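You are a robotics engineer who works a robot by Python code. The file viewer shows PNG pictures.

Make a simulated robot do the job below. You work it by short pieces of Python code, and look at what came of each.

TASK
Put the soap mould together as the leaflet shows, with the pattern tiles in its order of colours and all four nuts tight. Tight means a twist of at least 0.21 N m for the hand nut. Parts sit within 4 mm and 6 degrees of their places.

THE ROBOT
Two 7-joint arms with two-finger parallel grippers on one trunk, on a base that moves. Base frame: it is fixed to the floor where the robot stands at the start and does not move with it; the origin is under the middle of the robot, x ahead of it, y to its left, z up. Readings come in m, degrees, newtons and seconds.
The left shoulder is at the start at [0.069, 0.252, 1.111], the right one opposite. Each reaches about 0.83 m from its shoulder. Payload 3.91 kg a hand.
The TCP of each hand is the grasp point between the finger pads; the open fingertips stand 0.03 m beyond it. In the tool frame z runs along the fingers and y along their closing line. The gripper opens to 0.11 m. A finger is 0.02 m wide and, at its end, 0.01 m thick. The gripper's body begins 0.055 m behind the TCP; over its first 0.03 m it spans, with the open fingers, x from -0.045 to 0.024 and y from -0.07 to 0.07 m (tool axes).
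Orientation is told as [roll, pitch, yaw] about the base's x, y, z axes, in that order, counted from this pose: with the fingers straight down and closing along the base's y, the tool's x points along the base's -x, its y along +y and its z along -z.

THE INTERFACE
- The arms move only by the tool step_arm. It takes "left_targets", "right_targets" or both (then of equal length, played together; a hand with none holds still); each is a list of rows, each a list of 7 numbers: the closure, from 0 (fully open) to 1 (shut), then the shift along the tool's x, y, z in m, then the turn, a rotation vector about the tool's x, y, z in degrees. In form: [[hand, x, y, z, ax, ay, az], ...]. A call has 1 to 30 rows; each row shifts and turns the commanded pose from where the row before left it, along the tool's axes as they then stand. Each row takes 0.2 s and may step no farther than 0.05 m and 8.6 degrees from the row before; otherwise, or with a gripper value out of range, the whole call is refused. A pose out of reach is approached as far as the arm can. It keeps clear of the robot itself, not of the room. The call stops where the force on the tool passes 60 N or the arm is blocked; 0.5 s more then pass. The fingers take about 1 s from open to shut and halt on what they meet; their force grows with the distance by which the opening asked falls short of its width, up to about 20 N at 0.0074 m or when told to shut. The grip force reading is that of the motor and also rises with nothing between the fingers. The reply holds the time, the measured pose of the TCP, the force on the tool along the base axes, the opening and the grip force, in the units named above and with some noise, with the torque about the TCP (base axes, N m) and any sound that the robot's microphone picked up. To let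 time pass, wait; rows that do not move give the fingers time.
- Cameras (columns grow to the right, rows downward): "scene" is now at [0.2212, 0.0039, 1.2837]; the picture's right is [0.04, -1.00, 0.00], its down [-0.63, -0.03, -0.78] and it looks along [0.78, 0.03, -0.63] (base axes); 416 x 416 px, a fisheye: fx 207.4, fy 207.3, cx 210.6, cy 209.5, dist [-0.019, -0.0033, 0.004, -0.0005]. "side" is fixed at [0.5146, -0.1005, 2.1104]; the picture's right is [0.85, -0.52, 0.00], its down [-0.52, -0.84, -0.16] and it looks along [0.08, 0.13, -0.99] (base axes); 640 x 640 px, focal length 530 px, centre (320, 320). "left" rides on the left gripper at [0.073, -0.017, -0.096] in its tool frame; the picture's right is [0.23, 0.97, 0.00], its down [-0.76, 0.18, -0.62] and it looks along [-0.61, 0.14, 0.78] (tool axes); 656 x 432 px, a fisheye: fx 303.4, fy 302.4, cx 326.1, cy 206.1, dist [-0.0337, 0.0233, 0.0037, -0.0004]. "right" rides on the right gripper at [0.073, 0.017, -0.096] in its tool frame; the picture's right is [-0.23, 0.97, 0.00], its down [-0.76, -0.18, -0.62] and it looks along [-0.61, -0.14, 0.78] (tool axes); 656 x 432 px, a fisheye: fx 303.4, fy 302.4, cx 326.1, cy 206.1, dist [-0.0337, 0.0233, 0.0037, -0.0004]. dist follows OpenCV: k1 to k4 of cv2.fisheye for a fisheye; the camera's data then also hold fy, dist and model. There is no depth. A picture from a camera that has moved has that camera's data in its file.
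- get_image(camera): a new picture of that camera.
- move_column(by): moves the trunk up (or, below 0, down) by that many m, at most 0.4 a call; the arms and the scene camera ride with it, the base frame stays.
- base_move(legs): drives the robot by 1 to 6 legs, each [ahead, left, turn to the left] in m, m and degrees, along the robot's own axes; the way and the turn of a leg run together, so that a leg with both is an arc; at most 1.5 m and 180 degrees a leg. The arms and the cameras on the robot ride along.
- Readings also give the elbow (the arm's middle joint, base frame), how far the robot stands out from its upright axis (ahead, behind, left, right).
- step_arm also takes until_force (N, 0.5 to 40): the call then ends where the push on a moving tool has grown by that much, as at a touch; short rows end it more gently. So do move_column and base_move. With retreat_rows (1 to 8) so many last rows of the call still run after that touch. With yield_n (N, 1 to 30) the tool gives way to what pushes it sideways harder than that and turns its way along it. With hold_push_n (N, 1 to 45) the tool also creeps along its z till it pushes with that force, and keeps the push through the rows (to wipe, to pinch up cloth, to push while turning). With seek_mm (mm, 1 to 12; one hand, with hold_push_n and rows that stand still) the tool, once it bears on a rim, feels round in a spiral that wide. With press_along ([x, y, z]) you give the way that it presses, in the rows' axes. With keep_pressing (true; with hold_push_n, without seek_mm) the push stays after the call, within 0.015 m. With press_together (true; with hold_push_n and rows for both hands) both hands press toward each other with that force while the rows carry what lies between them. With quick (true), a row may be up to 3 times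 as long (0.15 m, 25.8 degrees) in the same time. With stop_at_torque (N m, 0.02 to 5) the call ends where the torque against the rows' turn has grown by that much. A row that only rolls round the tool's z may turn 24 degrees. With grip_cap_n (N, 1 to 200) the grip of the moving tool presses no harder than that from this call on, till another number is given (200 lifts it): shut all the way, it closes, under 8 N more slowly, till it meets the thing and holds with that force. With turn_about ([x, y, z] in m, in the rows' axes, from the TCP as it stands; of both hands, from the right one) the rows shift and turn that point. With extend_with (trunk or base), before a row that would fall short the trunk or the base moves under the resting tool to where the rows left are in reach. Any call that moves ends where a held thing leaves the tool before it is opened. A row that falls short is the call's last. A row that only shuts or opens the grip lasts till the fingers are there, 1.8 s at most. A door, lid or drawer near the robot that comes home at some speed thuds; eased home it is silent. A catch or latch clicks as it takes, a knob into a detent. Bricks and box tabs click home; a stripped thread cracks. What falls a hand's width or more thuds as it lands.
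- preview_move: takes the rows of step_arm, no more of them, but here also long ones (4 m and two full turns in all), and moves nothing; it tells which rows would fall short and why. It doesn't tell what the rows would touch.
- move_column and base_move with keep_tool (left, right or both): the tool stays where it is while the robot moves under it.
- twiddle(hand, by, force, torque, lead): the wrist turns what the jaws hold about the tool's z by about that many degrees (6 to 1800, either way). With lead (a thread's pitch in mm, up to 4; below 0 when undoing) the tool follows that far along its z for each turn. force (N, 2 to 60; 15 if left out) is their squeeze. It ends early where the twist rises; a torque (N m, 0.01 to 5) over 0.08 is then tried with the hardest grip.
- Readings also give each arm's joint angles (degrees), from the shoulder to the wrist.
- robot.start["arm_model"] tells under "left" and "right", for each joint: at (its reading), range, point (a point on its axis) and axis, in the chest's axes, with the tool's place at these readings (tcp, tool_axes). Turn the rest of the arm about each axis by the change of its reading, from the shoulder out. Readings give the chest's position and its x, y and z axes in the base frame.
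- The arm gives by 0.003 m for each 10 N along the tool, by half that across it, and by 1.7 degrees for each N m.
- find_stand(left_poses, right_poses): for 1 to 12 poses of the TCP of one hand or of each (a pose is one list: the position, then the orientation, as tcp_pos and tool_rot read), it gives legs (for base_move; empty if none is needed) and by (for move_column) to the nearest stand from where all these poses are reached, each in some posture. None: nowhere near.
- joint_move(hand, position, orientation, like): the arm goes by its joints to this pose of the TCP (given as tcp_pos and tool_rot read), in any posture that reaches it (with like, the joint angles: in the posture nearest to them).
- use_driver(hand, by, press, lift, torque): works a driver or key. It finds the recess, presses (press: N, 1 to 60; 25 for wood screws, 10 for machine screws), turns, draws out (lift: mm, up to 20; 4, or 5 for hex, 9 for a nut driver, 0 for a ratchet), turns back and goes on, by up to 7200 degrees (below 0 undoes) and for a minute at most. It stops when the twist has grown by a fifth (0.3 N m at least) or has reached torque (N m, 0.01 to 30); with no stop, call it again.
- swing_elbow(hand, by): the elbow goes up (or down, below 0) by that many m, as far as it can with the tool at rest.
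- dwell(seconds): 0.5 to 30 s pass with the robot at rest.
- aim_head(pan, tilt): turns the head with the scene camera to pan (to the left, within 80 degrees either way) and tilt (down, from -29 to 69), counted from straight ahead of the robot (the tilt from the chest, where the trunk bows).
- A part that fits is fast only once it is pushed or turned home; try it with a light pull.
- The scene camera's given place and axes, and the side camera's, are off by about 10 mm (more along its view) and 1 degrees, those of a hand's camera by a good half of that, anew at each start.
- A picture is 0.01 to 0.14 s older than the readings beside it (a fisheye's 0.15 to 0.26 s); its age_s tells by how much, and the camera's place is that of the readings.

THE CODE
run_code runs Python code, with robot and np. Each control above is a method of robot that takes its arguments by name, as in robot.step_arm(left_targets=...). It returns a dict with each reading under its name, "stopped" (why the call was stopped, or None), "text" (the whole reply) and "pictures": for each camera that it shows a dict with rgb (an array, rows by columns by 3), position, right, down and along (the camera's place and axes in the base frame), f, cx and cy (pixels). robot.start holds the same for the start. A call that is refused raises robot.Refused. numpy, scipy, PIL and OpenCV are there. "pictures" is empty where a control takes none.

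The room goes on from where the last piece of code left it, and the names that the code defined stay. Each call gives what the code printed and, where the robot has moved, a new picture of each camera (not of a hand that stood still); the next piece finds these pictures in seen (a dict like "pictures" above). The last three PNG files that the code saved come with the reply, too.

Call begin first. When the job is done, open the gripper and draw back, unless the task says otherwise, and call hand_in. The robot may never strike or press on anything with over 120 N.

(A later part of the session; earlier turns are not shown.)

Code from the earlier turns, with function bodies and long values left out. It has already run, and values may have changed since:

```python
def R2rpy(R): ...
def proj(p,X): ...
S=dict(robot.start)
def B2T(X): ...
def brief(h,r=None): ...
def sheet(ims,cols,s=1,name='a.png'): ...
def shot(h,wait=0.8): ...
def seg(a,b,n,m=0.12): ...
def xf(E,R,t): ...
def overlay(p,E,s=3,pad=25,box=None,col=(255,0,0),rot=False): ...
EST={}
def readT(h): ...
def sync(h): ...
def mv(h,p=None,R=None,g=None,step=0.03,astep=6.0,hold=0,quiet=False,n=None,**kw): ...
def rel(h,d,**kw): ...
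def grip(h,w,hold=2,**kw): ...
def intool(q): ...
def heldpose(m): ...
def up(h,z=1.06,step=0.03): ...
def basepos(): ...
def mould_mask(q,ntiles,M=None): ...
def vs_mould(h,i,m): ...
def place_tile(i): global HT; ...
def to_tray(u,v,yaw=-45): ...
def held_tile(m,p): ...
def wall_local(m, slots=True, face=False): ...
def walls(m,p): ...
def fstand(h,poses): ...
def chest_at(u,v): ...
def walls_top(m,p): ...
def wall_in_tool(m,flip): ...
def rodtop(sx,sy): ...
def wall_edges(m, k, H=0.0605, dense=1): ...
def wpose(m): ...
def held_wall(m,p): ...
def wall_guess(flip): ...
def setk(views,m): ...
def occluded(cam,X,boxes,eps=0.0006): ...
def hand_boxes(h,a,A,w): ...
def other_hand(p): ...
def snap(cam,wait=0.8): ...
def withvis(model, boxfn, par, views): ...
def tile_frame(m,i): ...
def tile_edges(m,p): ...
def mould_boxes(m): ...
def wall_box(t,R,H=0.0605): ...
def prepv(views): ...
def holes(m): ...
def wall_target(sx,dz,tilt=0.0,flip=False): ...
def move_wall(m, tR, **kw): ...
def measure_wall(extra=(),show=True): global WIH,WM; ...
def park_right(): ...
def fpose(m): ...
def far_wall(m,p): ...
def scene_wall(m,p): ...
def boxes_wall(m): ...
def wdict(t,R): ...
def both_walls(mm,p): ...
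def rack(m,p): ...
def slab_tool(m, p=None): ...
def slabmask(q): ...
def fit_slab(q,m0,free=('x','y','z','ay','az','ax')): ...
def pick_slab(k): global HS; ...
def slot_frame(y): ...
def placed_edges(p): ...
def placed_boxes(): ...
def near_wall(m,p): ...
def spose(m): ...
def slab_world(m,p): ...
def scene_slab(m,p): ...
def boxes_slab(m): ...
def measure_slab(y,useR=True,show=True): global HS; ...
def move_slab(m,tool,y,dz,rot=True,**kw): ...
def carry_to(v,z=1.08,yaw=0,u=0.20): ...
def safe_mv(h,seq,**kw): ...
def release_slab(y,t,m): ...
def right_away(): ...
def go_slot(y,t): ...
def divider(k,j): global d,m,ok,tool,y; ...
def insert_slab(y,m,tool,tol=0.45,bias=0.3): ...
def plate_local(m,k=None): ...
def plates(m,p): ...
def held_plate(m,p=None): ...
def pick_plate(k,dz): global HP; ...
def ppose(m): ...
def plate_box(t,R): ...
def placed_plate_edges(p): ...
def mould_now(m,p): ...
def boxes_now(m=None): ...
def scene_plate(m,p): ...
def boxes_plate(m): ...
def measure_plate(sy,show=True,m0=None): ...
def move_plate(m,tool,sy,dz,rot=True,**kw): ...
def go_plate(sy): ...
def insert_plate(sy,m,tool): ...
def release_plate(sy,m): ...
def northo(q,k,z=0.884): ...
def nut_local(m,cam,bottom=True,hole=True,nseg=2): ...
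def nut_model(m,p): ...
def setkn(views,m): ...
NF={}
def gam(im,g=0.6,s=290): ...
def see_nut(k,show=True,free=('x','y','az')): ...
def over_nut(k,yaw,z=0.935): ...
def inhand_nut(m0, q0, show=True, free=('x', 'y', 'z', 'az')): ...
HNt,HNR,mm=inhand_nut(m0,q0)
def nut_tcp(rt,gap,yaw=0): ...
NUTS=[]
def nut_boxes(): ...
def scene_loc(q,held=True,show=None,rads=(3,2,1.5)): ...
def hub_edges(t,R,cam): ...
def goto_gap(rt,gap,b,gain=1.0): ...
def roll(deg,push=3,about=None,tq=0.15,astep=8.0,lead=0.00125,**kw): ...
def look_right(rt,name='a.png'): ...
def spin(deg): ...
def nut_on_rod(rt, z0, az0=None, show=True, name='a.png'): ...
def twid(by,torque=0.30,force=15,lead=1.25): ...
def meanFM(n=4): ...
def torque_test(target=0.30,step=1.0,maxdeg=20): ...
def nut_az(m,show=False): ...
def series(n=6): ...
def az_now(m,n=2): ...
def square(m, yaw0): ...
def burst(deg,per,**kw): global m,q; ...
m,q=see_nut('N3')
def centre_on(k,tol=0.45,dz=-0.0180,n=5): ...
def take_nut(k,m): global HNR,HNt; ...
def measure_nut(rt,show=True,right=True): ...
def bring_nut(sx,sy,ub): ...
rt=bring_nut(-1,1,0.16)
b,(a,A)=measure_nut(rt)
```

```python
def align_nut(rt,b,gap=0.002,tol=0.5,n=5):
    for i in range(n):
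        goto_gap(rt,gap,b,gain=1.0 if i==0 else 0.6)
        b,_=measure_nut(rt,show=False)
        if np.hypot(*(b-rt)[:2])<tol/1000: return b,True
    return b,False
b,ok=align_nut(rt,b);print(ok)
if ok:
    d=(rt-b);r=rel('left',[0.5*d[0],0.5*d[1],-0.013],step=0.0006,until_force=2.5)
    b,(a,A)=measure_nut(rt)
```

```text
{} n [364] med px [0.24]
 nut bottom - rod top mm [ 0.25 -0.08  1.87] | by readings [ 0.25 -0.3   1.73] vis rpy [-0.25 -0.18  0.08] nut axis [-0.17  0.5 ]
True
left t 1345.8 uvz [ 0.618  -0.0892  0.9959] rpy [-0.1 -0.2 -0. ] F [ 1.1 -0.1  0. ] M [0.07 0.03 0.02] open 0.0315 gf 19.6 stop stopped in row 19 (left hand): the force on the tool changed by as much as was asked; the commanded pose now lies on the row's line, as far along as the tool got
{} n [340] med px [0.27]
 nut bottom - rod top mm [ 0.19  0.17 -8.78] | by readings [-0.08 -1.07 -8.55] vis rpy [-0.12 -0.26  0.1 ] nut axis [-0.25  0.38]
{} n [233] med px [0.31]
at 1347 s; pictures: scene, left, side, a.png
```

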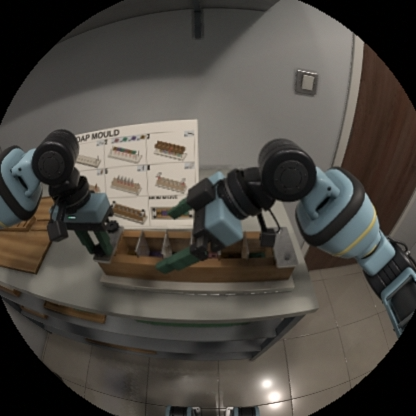

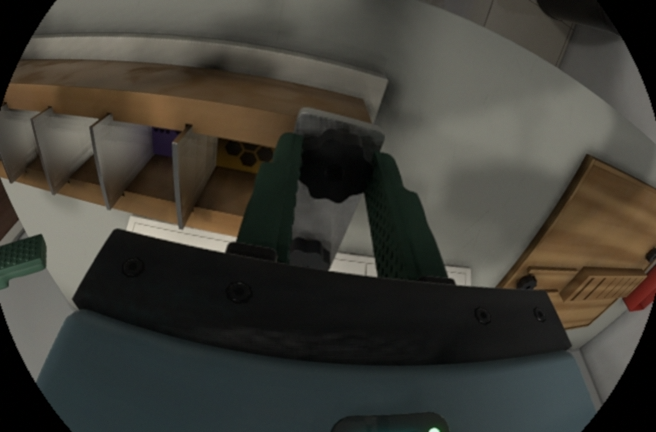

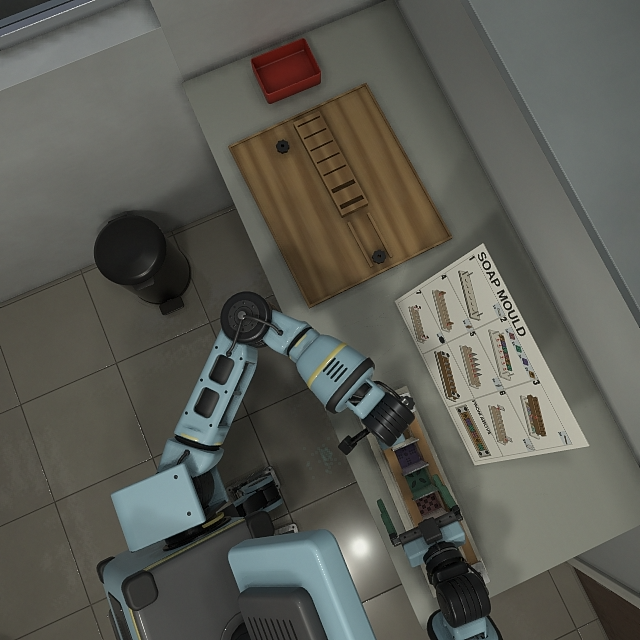

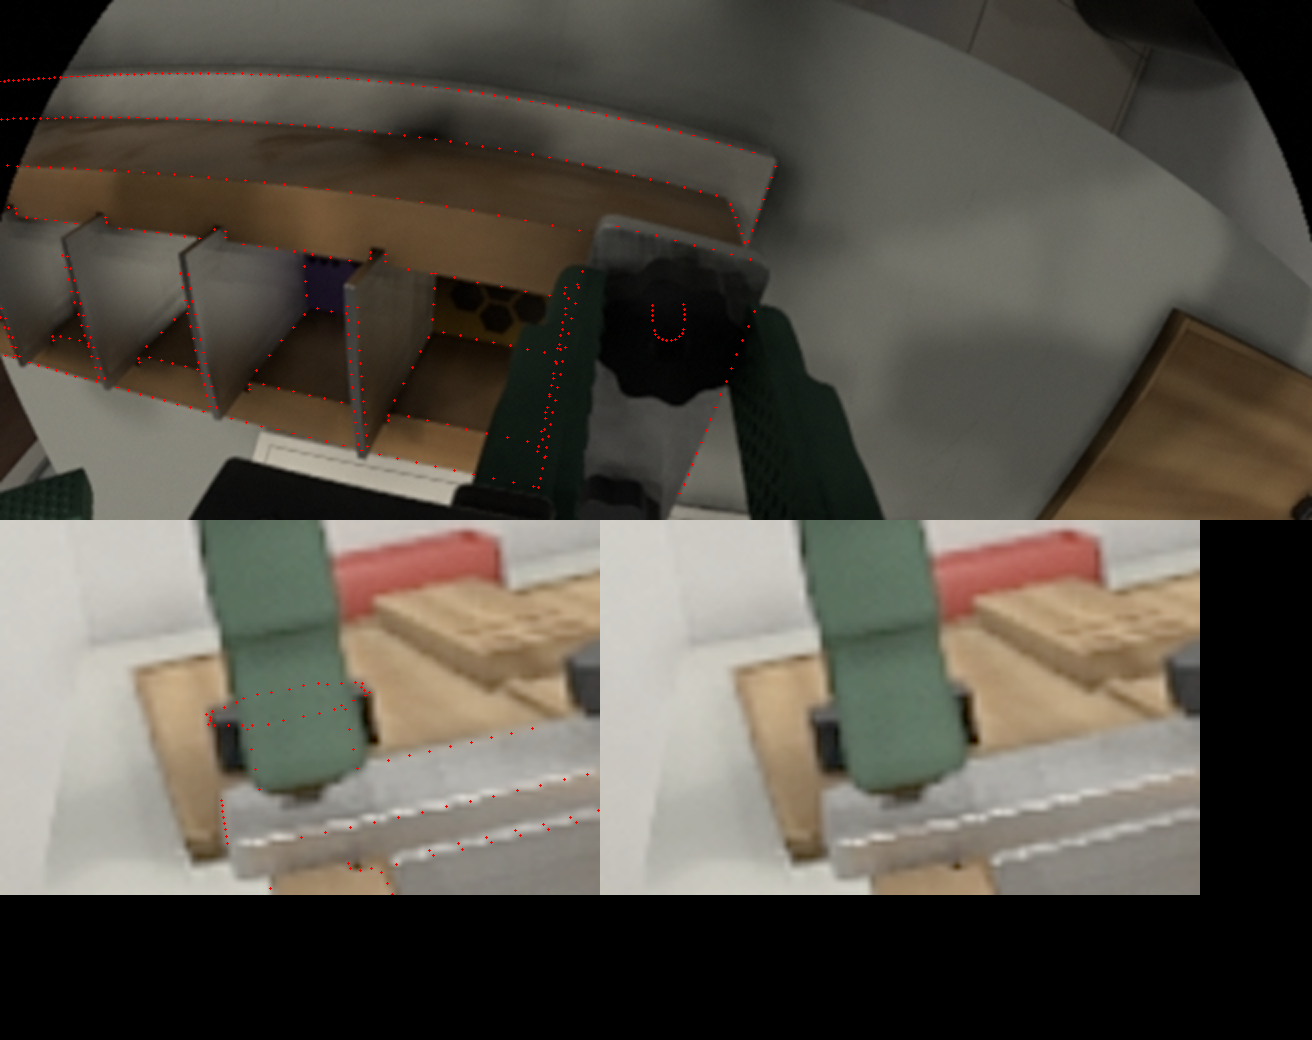

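```python
print(S['left_joint angles'],S.get("left joints allow a turn about the tool's z of"))
def start_thread():
    for d in(45,80,77.5):
        r=roll(d,about=HNt)
        if r['stopped']: return False
    z0=readT('left')[0][2]
    r=rel('left',[0,0,0.0025],step=0.0005,hold=3);z1=readT('left')[0][2]
    print(' pull: rose mm',round((z1-z0)*1000,1),'mean F',r.get('left_mean force'))
    return (z1-z0)<0.0015
ok=start_thread();print(ok)
if ok:
    mv('left',readT('left')[0],quiet=True)
    grip('left',0.046,hold=2);sync('left');spin(-225)
    m,q,off=nut_on_rod(rt,0.9768)
vr,_=look_right(rt,'b.png')
```

```text
[122.7, 50.5, -81.5, 114.5, 97.0, -99.2, 65.3] [230.0, -110.0]
left t 1348.2 uvz [ 0.618  -0.0892  0.9957] rpy [ -0.1  -0.1 -44.9] F [ 0.2 -0.3  2.4] M [-0.01 -0.    0.01] open 0.0314 gf 19.7 stop None
["left joints allow a turn about the tool's z of: [190.0, -150.0]", 'stops so far: 1']
left t 1350.7 uvz [ 0.6181 -0.0892  0.9955] rpy [  -0.1   -0.2 -125. ] F [-0.   0.9  0.6] M [-0.01 -0.01  0.02] open 0.0314 gf 19.7 stop None
["left joints allow a turn about the tool's z of: [110.0, -230.0]", 'stops so far: 1']
left t 1353.0 uvz [ 0.6193 -0.089   0.9955] rpy [ -0.1  -0.1 157.5] F [ 0.6 -0.2  3.5] M [-0.02 -0.03  0.02] open 0.0314 gf 20.6 stop None
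["left joints allow a turn about the tool's z of: [30.0, -310.0]", 'stops so far: 1']
left t 1354.7 uvz [ 0.6194 -0.0891  0.9955] rpy [ -0.1  -0.2 157.6] F [-2.8 -0.4 -1.9] M [ 0.05  0.02 -0.03] open 0.0314 gf 20.0 stop None
 pull: rose mm 0.0 mean F [-2.43, 0.13, -2.71]
True
left t 1356.1 uvz [ 0.6191 -0.0881  0.9934] rpy [ -0.2  -0.1 157.6] F [-0.9 -0.4  0.1] M [ 0.02 -0.01  0.01] open 0.0459 gf 0.1 stop None
left t 1359.0 uvz [ 0.6191 -0.0897  0.9944] rpy [-0.2 -0.1 22.6] F [0.3 0.  0. ] M [-0.04 -0.02  0.02] open 0.0459 gf 0.0 stop None
{} n [233] med px [0.28]
 inliers 45 nut-tcp [ -0.08   0.29 -17.77] az 43.2 nut top in mould frame - rod [0.38 0.03 6.87] vis-read [ 0.44  1.04 -0.13]
{} n [226] med px [0.29]
at 1360 s; pictures: scene, left, side, a.png, b.png
```

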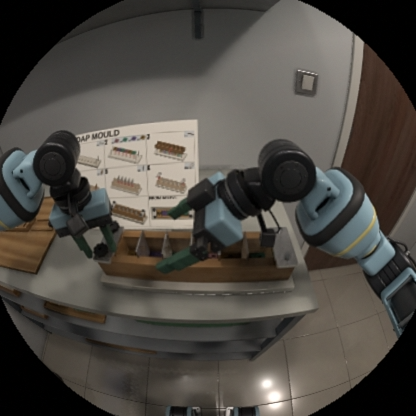

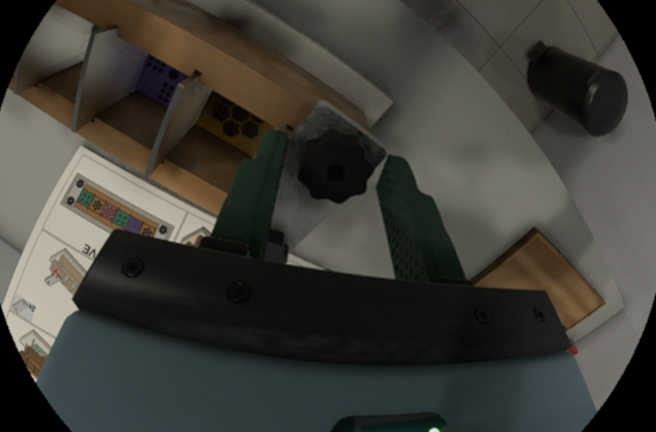

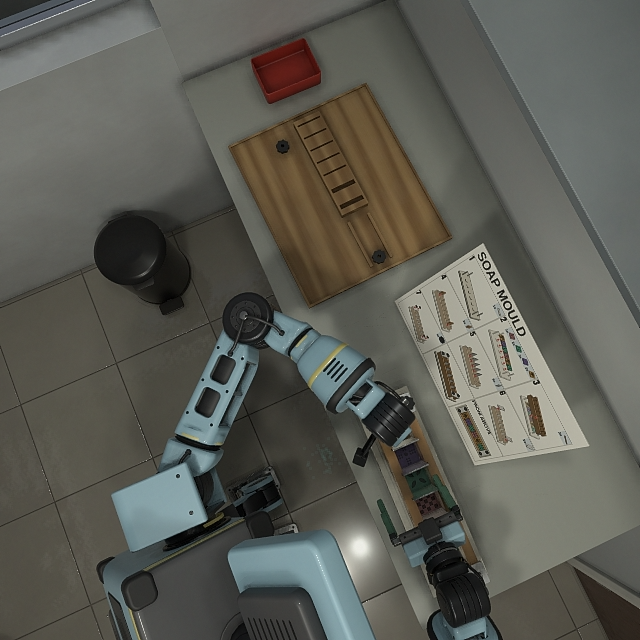

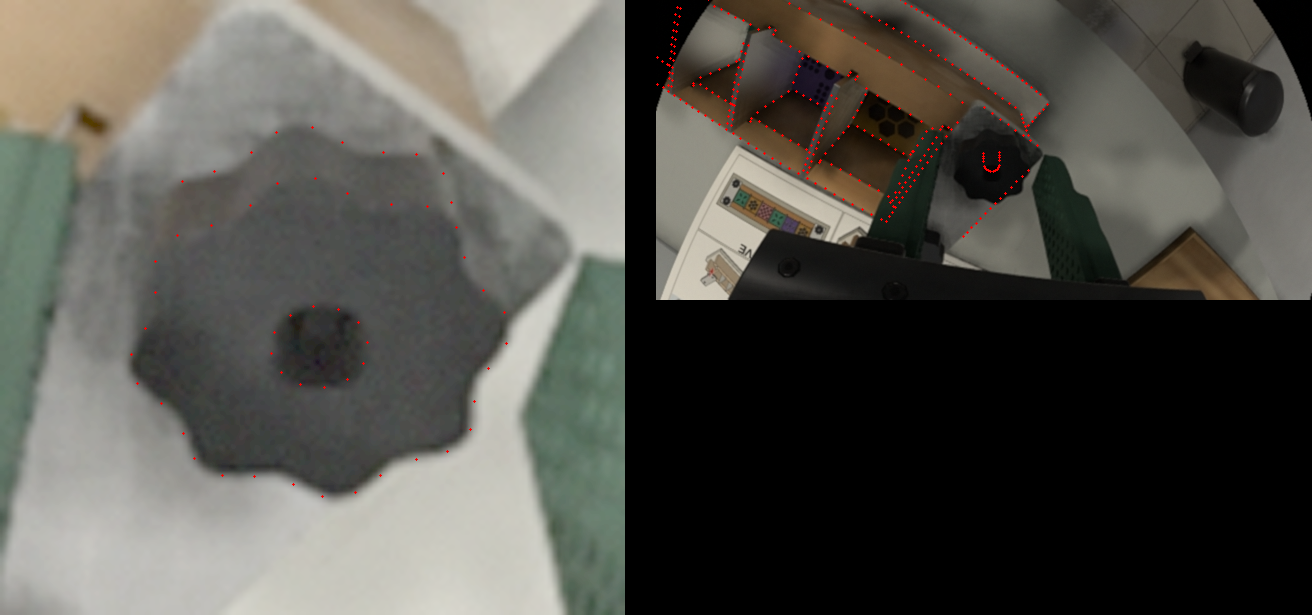

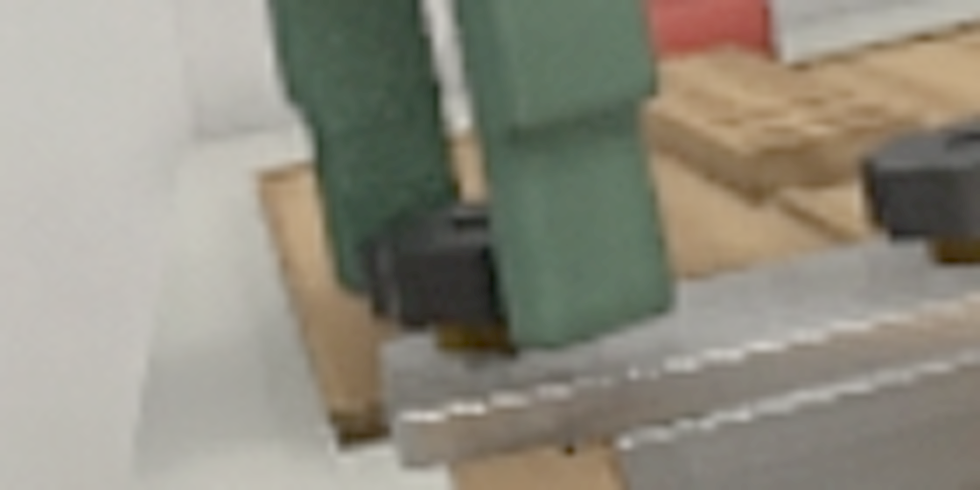

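```python
r=twid(1200)
print(r['text'][-400:])
m,q,off=nut_on_rod(rt,0.9738)
vr,_=look_right(rt,'b.png')
```

```text
left t 1424.9 uvz [ 0.6184 -0.0899  0.9933] rpy [  0.   -0.8 -57.4] F [ 0.2 -0.6  0.2] M [-0.    0.03  0.  ] open 0.0497 gf 0.0 stop the twist at the wrist rose to the torque asked for
['stops so far: 1', 'fingers rolled: 963.0', 'strokes: 8', 'stopped: the twist at the wrist rose to the torque asked for'] [99.3, 44.2, -52.6, 114.8, 86.3, -116.1, 8.1]
unk travel left (down, up): [-0.377, 0.137]
robot x, y, heading: [0.1129, -0.3345, -8.5]
stands out: [0.526, 0.299, 0.544, 0.422]
chest position: [0.1618, -0.3399, 1.1228]
chest axes: [[0.8663, -0.1317, -0.4818], [0.1502, 0.9886, 0.0], [0.4763, -0.0724, 0.8763]]
head pan, tilt: [0.0, 40.1]
stops so far: 1
fingers rolled: 963.0
strokes: 8
stopped: the twist at the wrist rose to the torque asked for
{} n [144] med px [0.32]
 inliers 35 nut-tcp [ -0.14   0.29 -18.07] az -39.9 nut top in mould frame - rod [ 0.37 -0.13  4.12] vis-read [ 0.77  1.16 -0.64]
{} n [236] med px [0.32]
at 1426 s; pictures: scene, left, side, a.png, b.png
```

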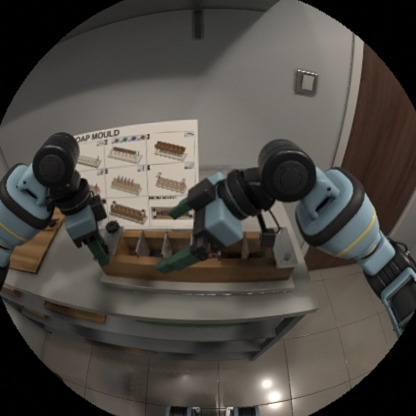

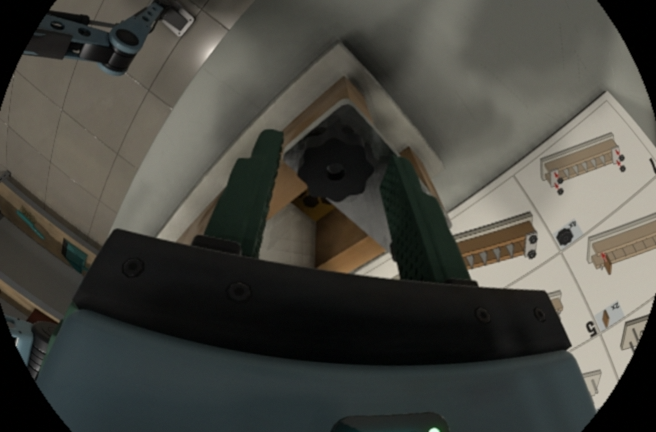

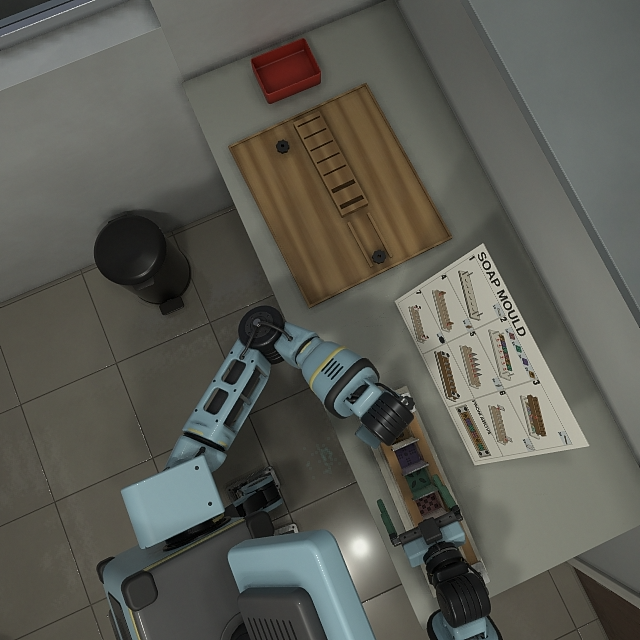

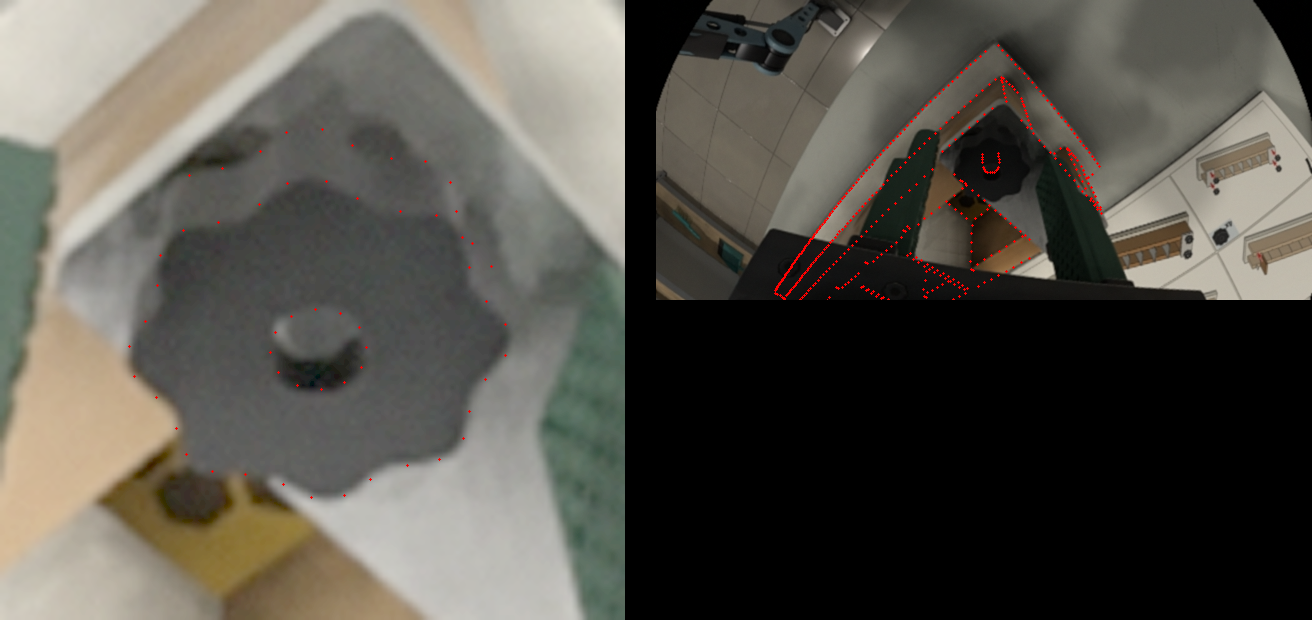

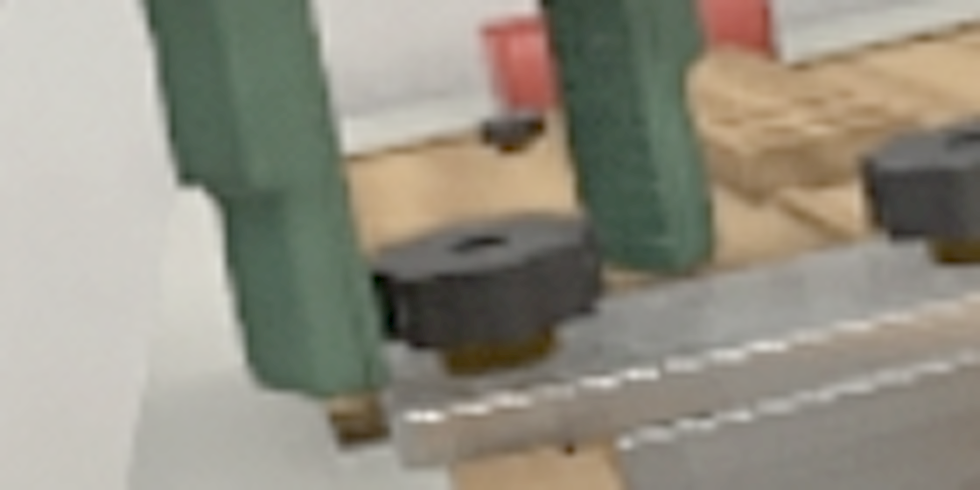

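```python
def verify(nb=2):
    global m,q
    sync('left');cur=R2rpy(EST['left'][1])[2]
    y=m['az']-22.5;y=y+45*np.round((0-y)/45)+2
    d=(cur-y)
    if S['left_joint angles'][6]-d>172: d+=360
    if S['left_joint angles'][6]-d<-100: d-=360
    spin(d)
    m,q,a0=az_now(m);d=heldpose(m)[0]-q['tp'];print('az',round(a0,2),'yaw',round(R2rpy(q['tR'])[2],2),'nut-tcp',np.round(d*1000,2))
    if np.hypot(*d[:2])>0.0008 or d[2]<-0.0192:
        rel('left',[0.7*d[0],0.7*d[1],min(0,d[2]+0.0183)],quiet=True);m,q,a0=az_now(m,1);print('nut-tcp',np.round((heldpose(m)[0]-q['tp'])*1000,2))
    grip('left',0.0,hold=3,grip_cap_n=200)
    m,q,a0=az_now(m,1);print('gripped az',round(a0,2))
    for i in range(nb): burst(6,1.0)
    grip('left',0.046,hold=2);sync('left')
    m,q,a1=az_now(m);print('az after',round(a1,2),'turned',round(a0-a1,2))
verify()
```

```text
left t 1427.4 uvz [ 0.6188 -0.0899  0.9935] rpy [ -0.3  -0.7 -15.5] F [ 0.6 -0.6 -0.5] M [-0.01 -0.   -0.02] open 0.0497 gf 0.0 stop None
az -39.83 yaw -15.61 nut-tcp [ -0.22   0.45 -18.29]
left t 1429.8 uvz [ 0.6189 -0.0894  0.9935] rpy [ -0.2  -0.6 -15.6] F [-0.2  2.2 -1.3] M [0.04 0.03 0.03] open 0.0318 gf 20.2 stop None
gripped az -39.99
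 end Mz 0.07 F [0.5, -0.3, 0.0] open 0.0315 t 1431.8 None []
[(1432.1, 0.09), (1432.4, 0.04), (1432.7, 0.05)]
   az -39.62 yaw -21.22
 end Mz 0.31 F [0.2, -0.3, 0.2] open 0.0316 t 1434.6 None []
[(1434.8, 0.38), (1435.1, 0.22), (1435.4, 0.22)]
   az -41.69 yaw -27.28
left t 1436.9 uvz [ 0.6188 -0.0897  0.9934] rpy [ -0.2  -0.3 -27.3] F [-0.2  0.3  0.2] M [-0.01  0.03 -0.02] open 0.0459 gf 0.0 stop None
az after -42.25 turned 2.26
at 1438 s; pictures: scene, left, side
```

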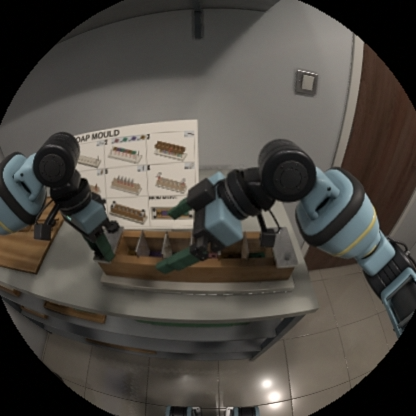

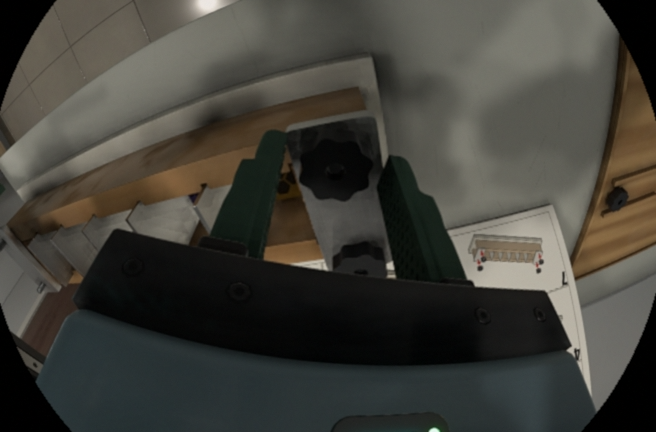

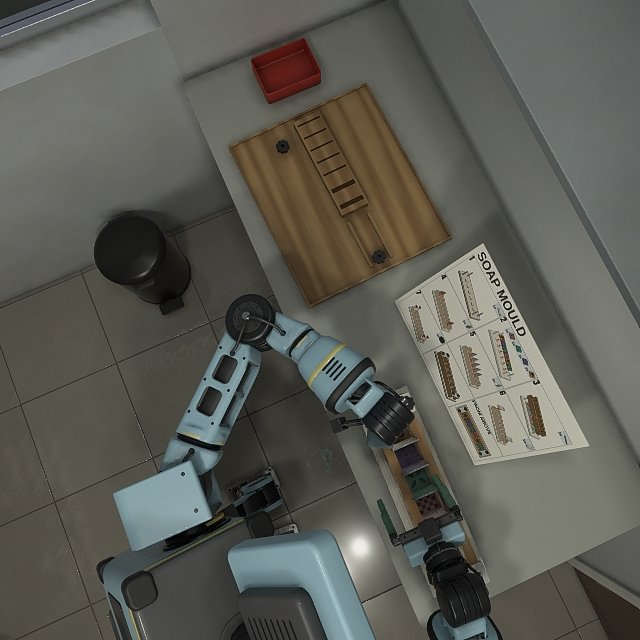

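```python
NUTS.append((-1,1))
up('left',1.06,step=0.02)
right_away()
to_tray(0.21,0.14,yaw=-5)
print(basepos());sync('left')
yaw=NF['N4']['az']-22.5
for v in(0.42,0.50,0.56,0.60):
    ok=safe_mv('left',[([0.684,v,1.02],[0,0,yaw])]);e=B2T(S['left_elbow']);print(ok,v,'elbow',np.round(e,3),S['left_joint angles'])
    if not ok or e[1]>0.76: break
```

```text
base uv [0.206  0.1387] -9.1 stop None t 1449.7
[0.206  0.1387 0.    ]
True 0.42 elbow [0.494 0.65  1.137] [122.3, 56.6, -78.3, 110.7, 97.3, -102.7, 50.5]
True 0.5 elbow [0.444 0.685 1.131] [123.3, 66.2, -79.1, 107.6, 96.5, -103.3, 37.6]
True 0.56 elbow [0.419 0.696 1.126] [122.1, 71.6, -77.9, 102.9, 94.7, -104.4, 27.4]
True 0.6 elbow [0.401 0.701 1.131] [121.6, 74.3, -78.4, 99.0, 93.2, -104.3, 20.5]
at 1454 s; pictures: scene, right, left, side
```

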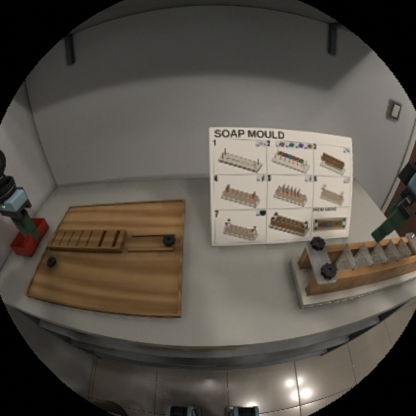

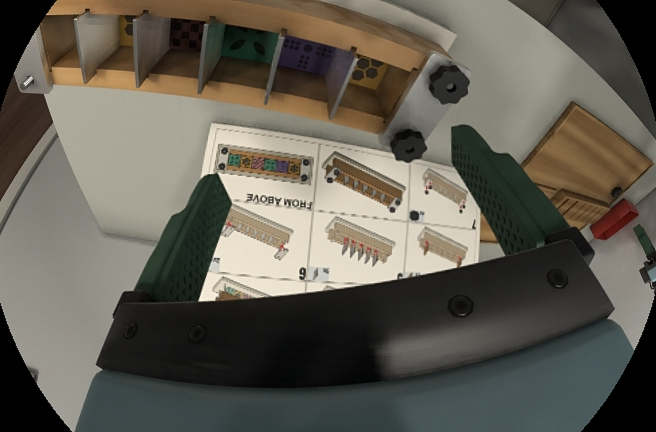

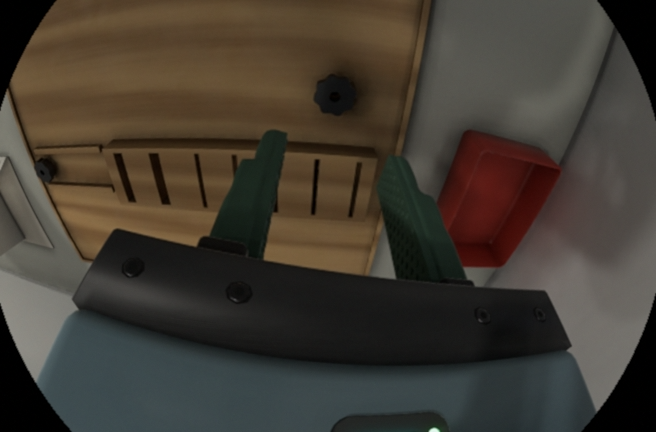

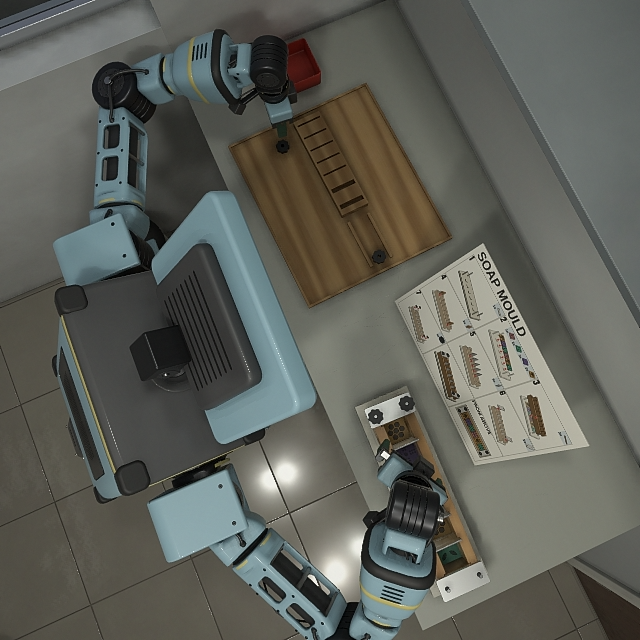

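```python
print(safe_mv('left',[([NF['N4']['x'],NF['N4']['y'],0.935],[0,0,yaw])]));print(B2T(S['left_elbow']))
m,q=see_nut('N4',show=False)
d=heldpose(m)[0]-q['tp']
if np.hypot(*d[:2])<0.004: print(take_nut('N4',m))
```

```text
True
[0.3932 0.7057 1.1031]
{'x': 684.35, 'y': 600.69, 'az': 17.57} n [46] med px [0.17]
 nut - tcp mm [  0.92   0.88 -48.4 ] tool rpy [ 0.08 -0.15 -5.27]
left t 1457.2 uvz [0.6847 0.6008 0.901 ] rpy [ 0.1  0.  -5.3] F [ 0.4  0.3 -0.3] M [-0.01  0.02 -0.02] open 0.0459 gf 0.2 stop None
{'x': 684.94, 'y': 600.54, 'az': 17.65} n [39] med px [0.23]
 nut - tcp mm [ -0.23   0.67 -16.68] tool rpy [ 0.03 -0.13 -5.29]
{'x': 684.89, 'y': 600.6, 'az': 17.47} n [37] med px [0.19]
 nut - tcp mm [ -0.27   0.63 -16.68] tool rpy [ 0.03 -0.12 -5.29]
{'x': 684.29, 'y': 600.44, 'az': 17.4} n [37] med px [0.3]
 nut - tcp mm [  0.03  -0.31 -18.25] tool rpy [ 0.07 -0.13 -5.29]
left t 1461.5 uvz [0.6842 0.6007 0.9036] rpy [ 0.1 -0.1 -5.3] F [0.2 0.7 1. ] M [ 0.01  0.01 -0.04] open 0.032 gf 19.5 stop None
{'x': 684.34, 'y': 600.82, 'az': 18.01} n [28] med px [0.23]
 nut - tcp mm [  0.07   0.07 -18.25] tool rpy [ 0.07 -0.13 -5.29]
left t 1464.1 uvz [0.6839 0.6    0.9889] rpy [ 0.1 -0.1 -5.3] F [-0.6  0.4  0.6] M [ 0.01  0.02 -0.01] open 0.032 gf 20.6 stop None
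{'x': 0.09, 'y': 0.11, 'z': -18.21, 'az': 22.97} n [34] med px [0.32]
[-0.09  0.11 18.21]
True
at 1465 s; pictures: scene, left, side, a.png
```

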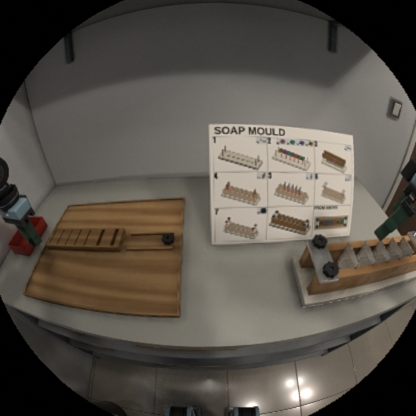

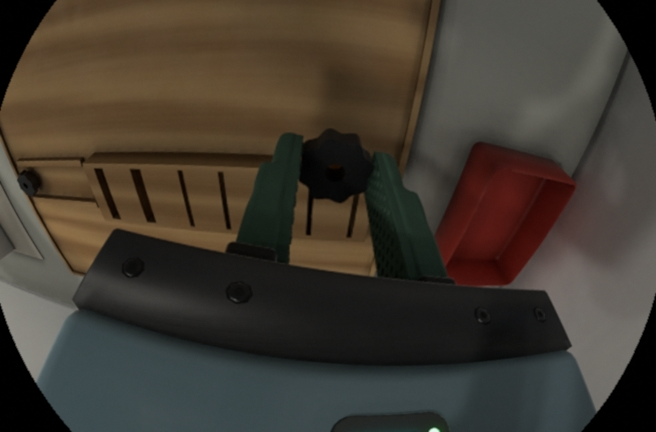

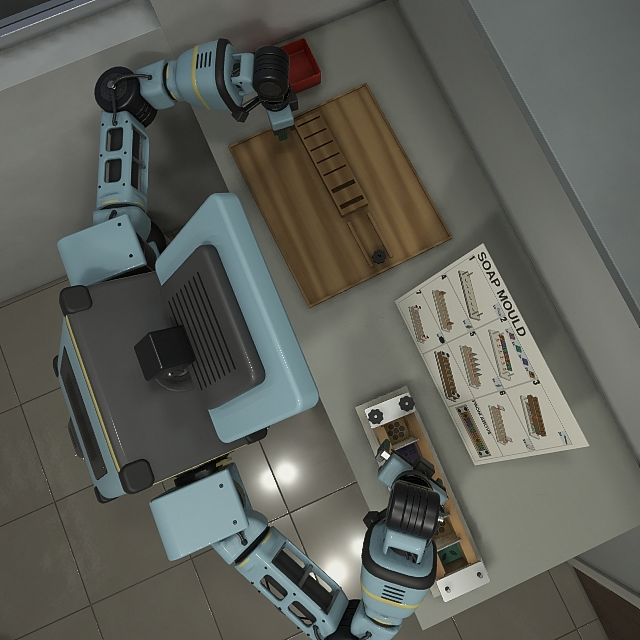

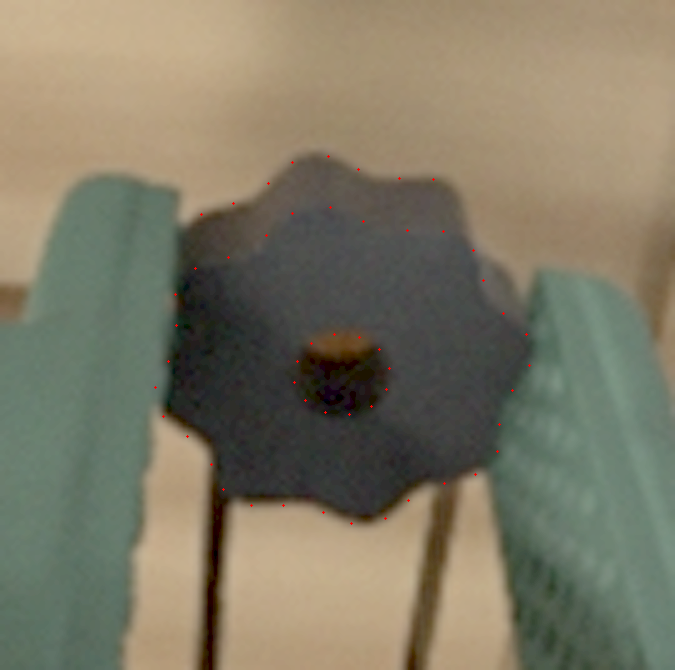

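```python
rt=rodtop(1,-1)
carry_to(rt[1]-0.22,z=1.06,u=0.20)
print(safe_mv('left',[(nut_tcp(rt,0.05),[0,0,0]),(nut_tcp(rt,0.008),[0,0,0])]));brief('left')
b,(a,A)=measure_nut(rt,right=False)
```

```text
base uv [ 0.2095 -0.6868] -8.1 stop None t 1475.7
True
left t 1477.4 uvz [ 0.6831 -0.4625  1.0134] rpy [-0.2  0.  -0.1] F [-0.3 -0.1 -0.8] M [-0.04 -0.02  0.  ] open 0.032 gf 19.8 stop None
{} n [423] med px [0.21]
 nut bottom - rod top mm [-1.6   0.56  8.65] | by readings [-2.17  0.36  8.78] vis rpy [-0.16 -0.04 -0.21] nut axis [0.08 0.23]
at 1478 s; pictures: scene, right, left, side, a.png
```

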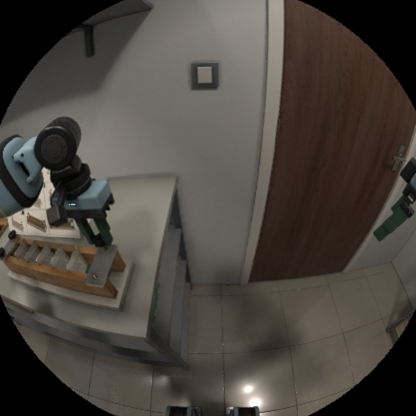

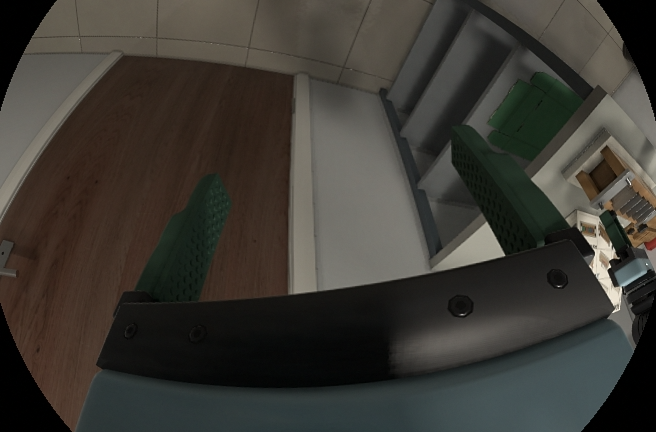

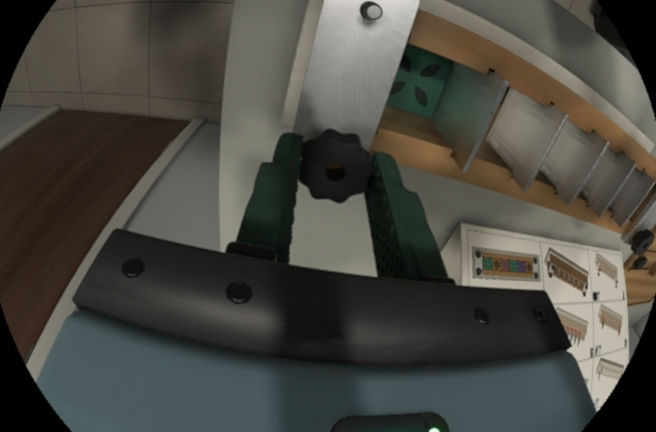

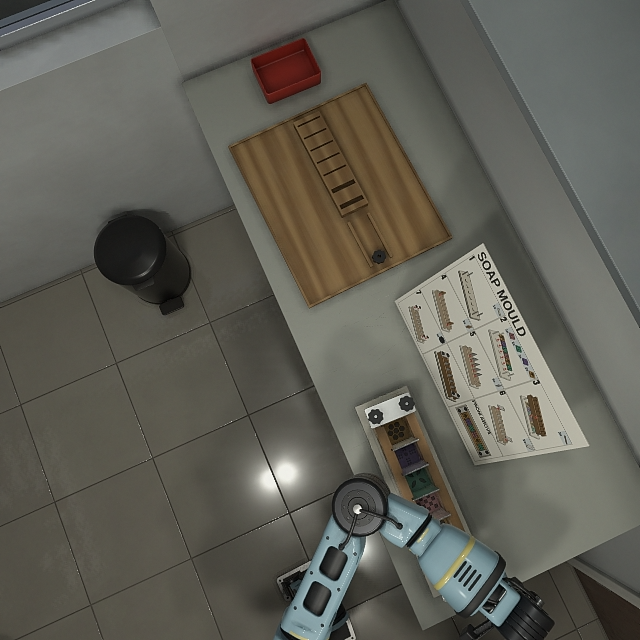

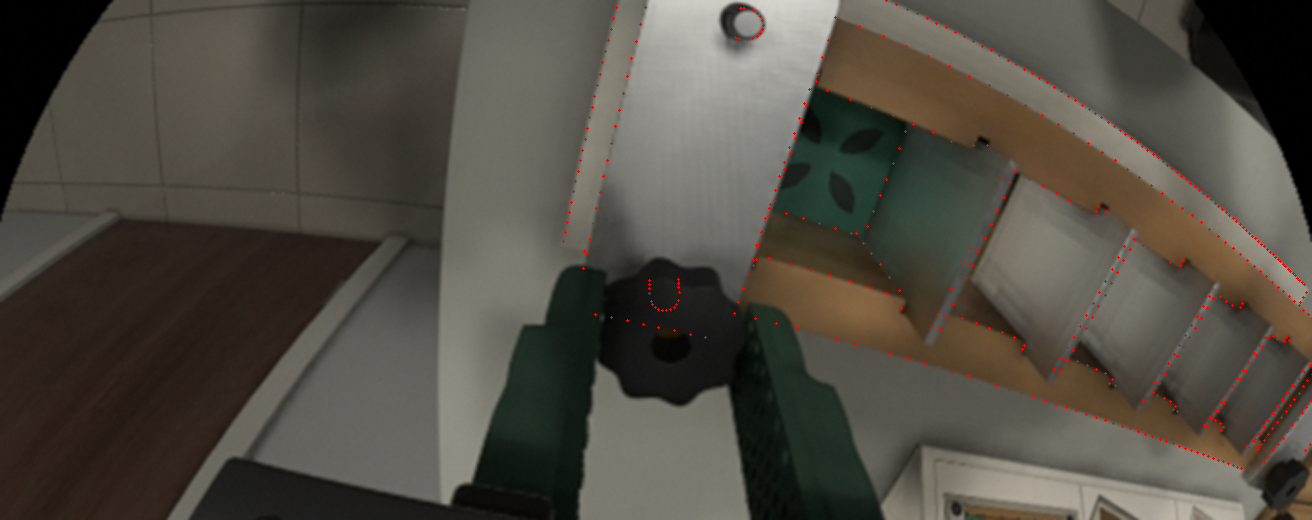

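```python
v=rt[1]
print(safe_mv('right',[([rt[0]-0.03,v-0.36,1.09],[0,-25,70]),([rt[0]-0.005,v-0.18,1.045],[0,-40,90]),([rt[0]-0.005,v-0.175,1.03],[0,-52,90])]));brief('right')
b,_=measure_nut(rt,show=False)
b,ok=align_nut(rt,b);print(ok)
if ok:
    d=(rt-b);r=rel('left',[0.5*d[0],0.5*d[1],-0.013],step=0.0006,until_force=2.5)
b,(a,A)=measure_nut(rt)
```

```text
True
right t 1482.7 uvz [ 0.6823 -0.6386  1.0308] rpy [  0.2 -51.8  89.5] F [-0.3  0.1  0. ] M [-0.02 -0.01  0.  ] open 0.1102 gf 0.0 stop None
{} n [425] med px [0.2]
 nut bottom - rod top mm [-1.62  0.58  8.62] | by readings [-2.18  0.39  8.78] vis rpy [-0.16 -0.04 -0.2 ] nut axis [0.09 0.23]
{} n [412] med px [0.23]
 nut bottom - rod top mm [-0.01  0.67  2.16] | by readings [0.23 0.65 2.51] vis rpy [-0.16  0.   -0.17] nut axis [0.13 0.23]
{} n [400] med px [0.2]
 nut bottom - rod top mm [-0.07 -0.31  1.98] | by readings [-0.57 -0.61  2.03] vis rpy [-0.11 -0.06 -0.18] nut axis [0.07 0.18]
True
left t 1490.4 uvz [ 0.6854 -0.4634  0.9955] rpy [-0.1  0.  -0.1] F [-0.1  0.5 -1. ] M [ 0.02  0.02 -0.01] open 0.032 gf 20.1 stop stopped in row 18 (left hand): the force on the tool changed by as much as was asked; the commanded pose now lies on the row's line, as far along as the tool got
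{} n [375] med px [0.21]
 nut bottom - rod top mm [ 0.33 -0.09 -8.85] | by readings [ 0.22 -0.76 -9.12] vis rpy [-0.02  0.   -0.17] nut axis [0.13 0.09]
{} n [352] med px [0.26]
at 1491 s; pictures: scene, right, left, side, a.png
```

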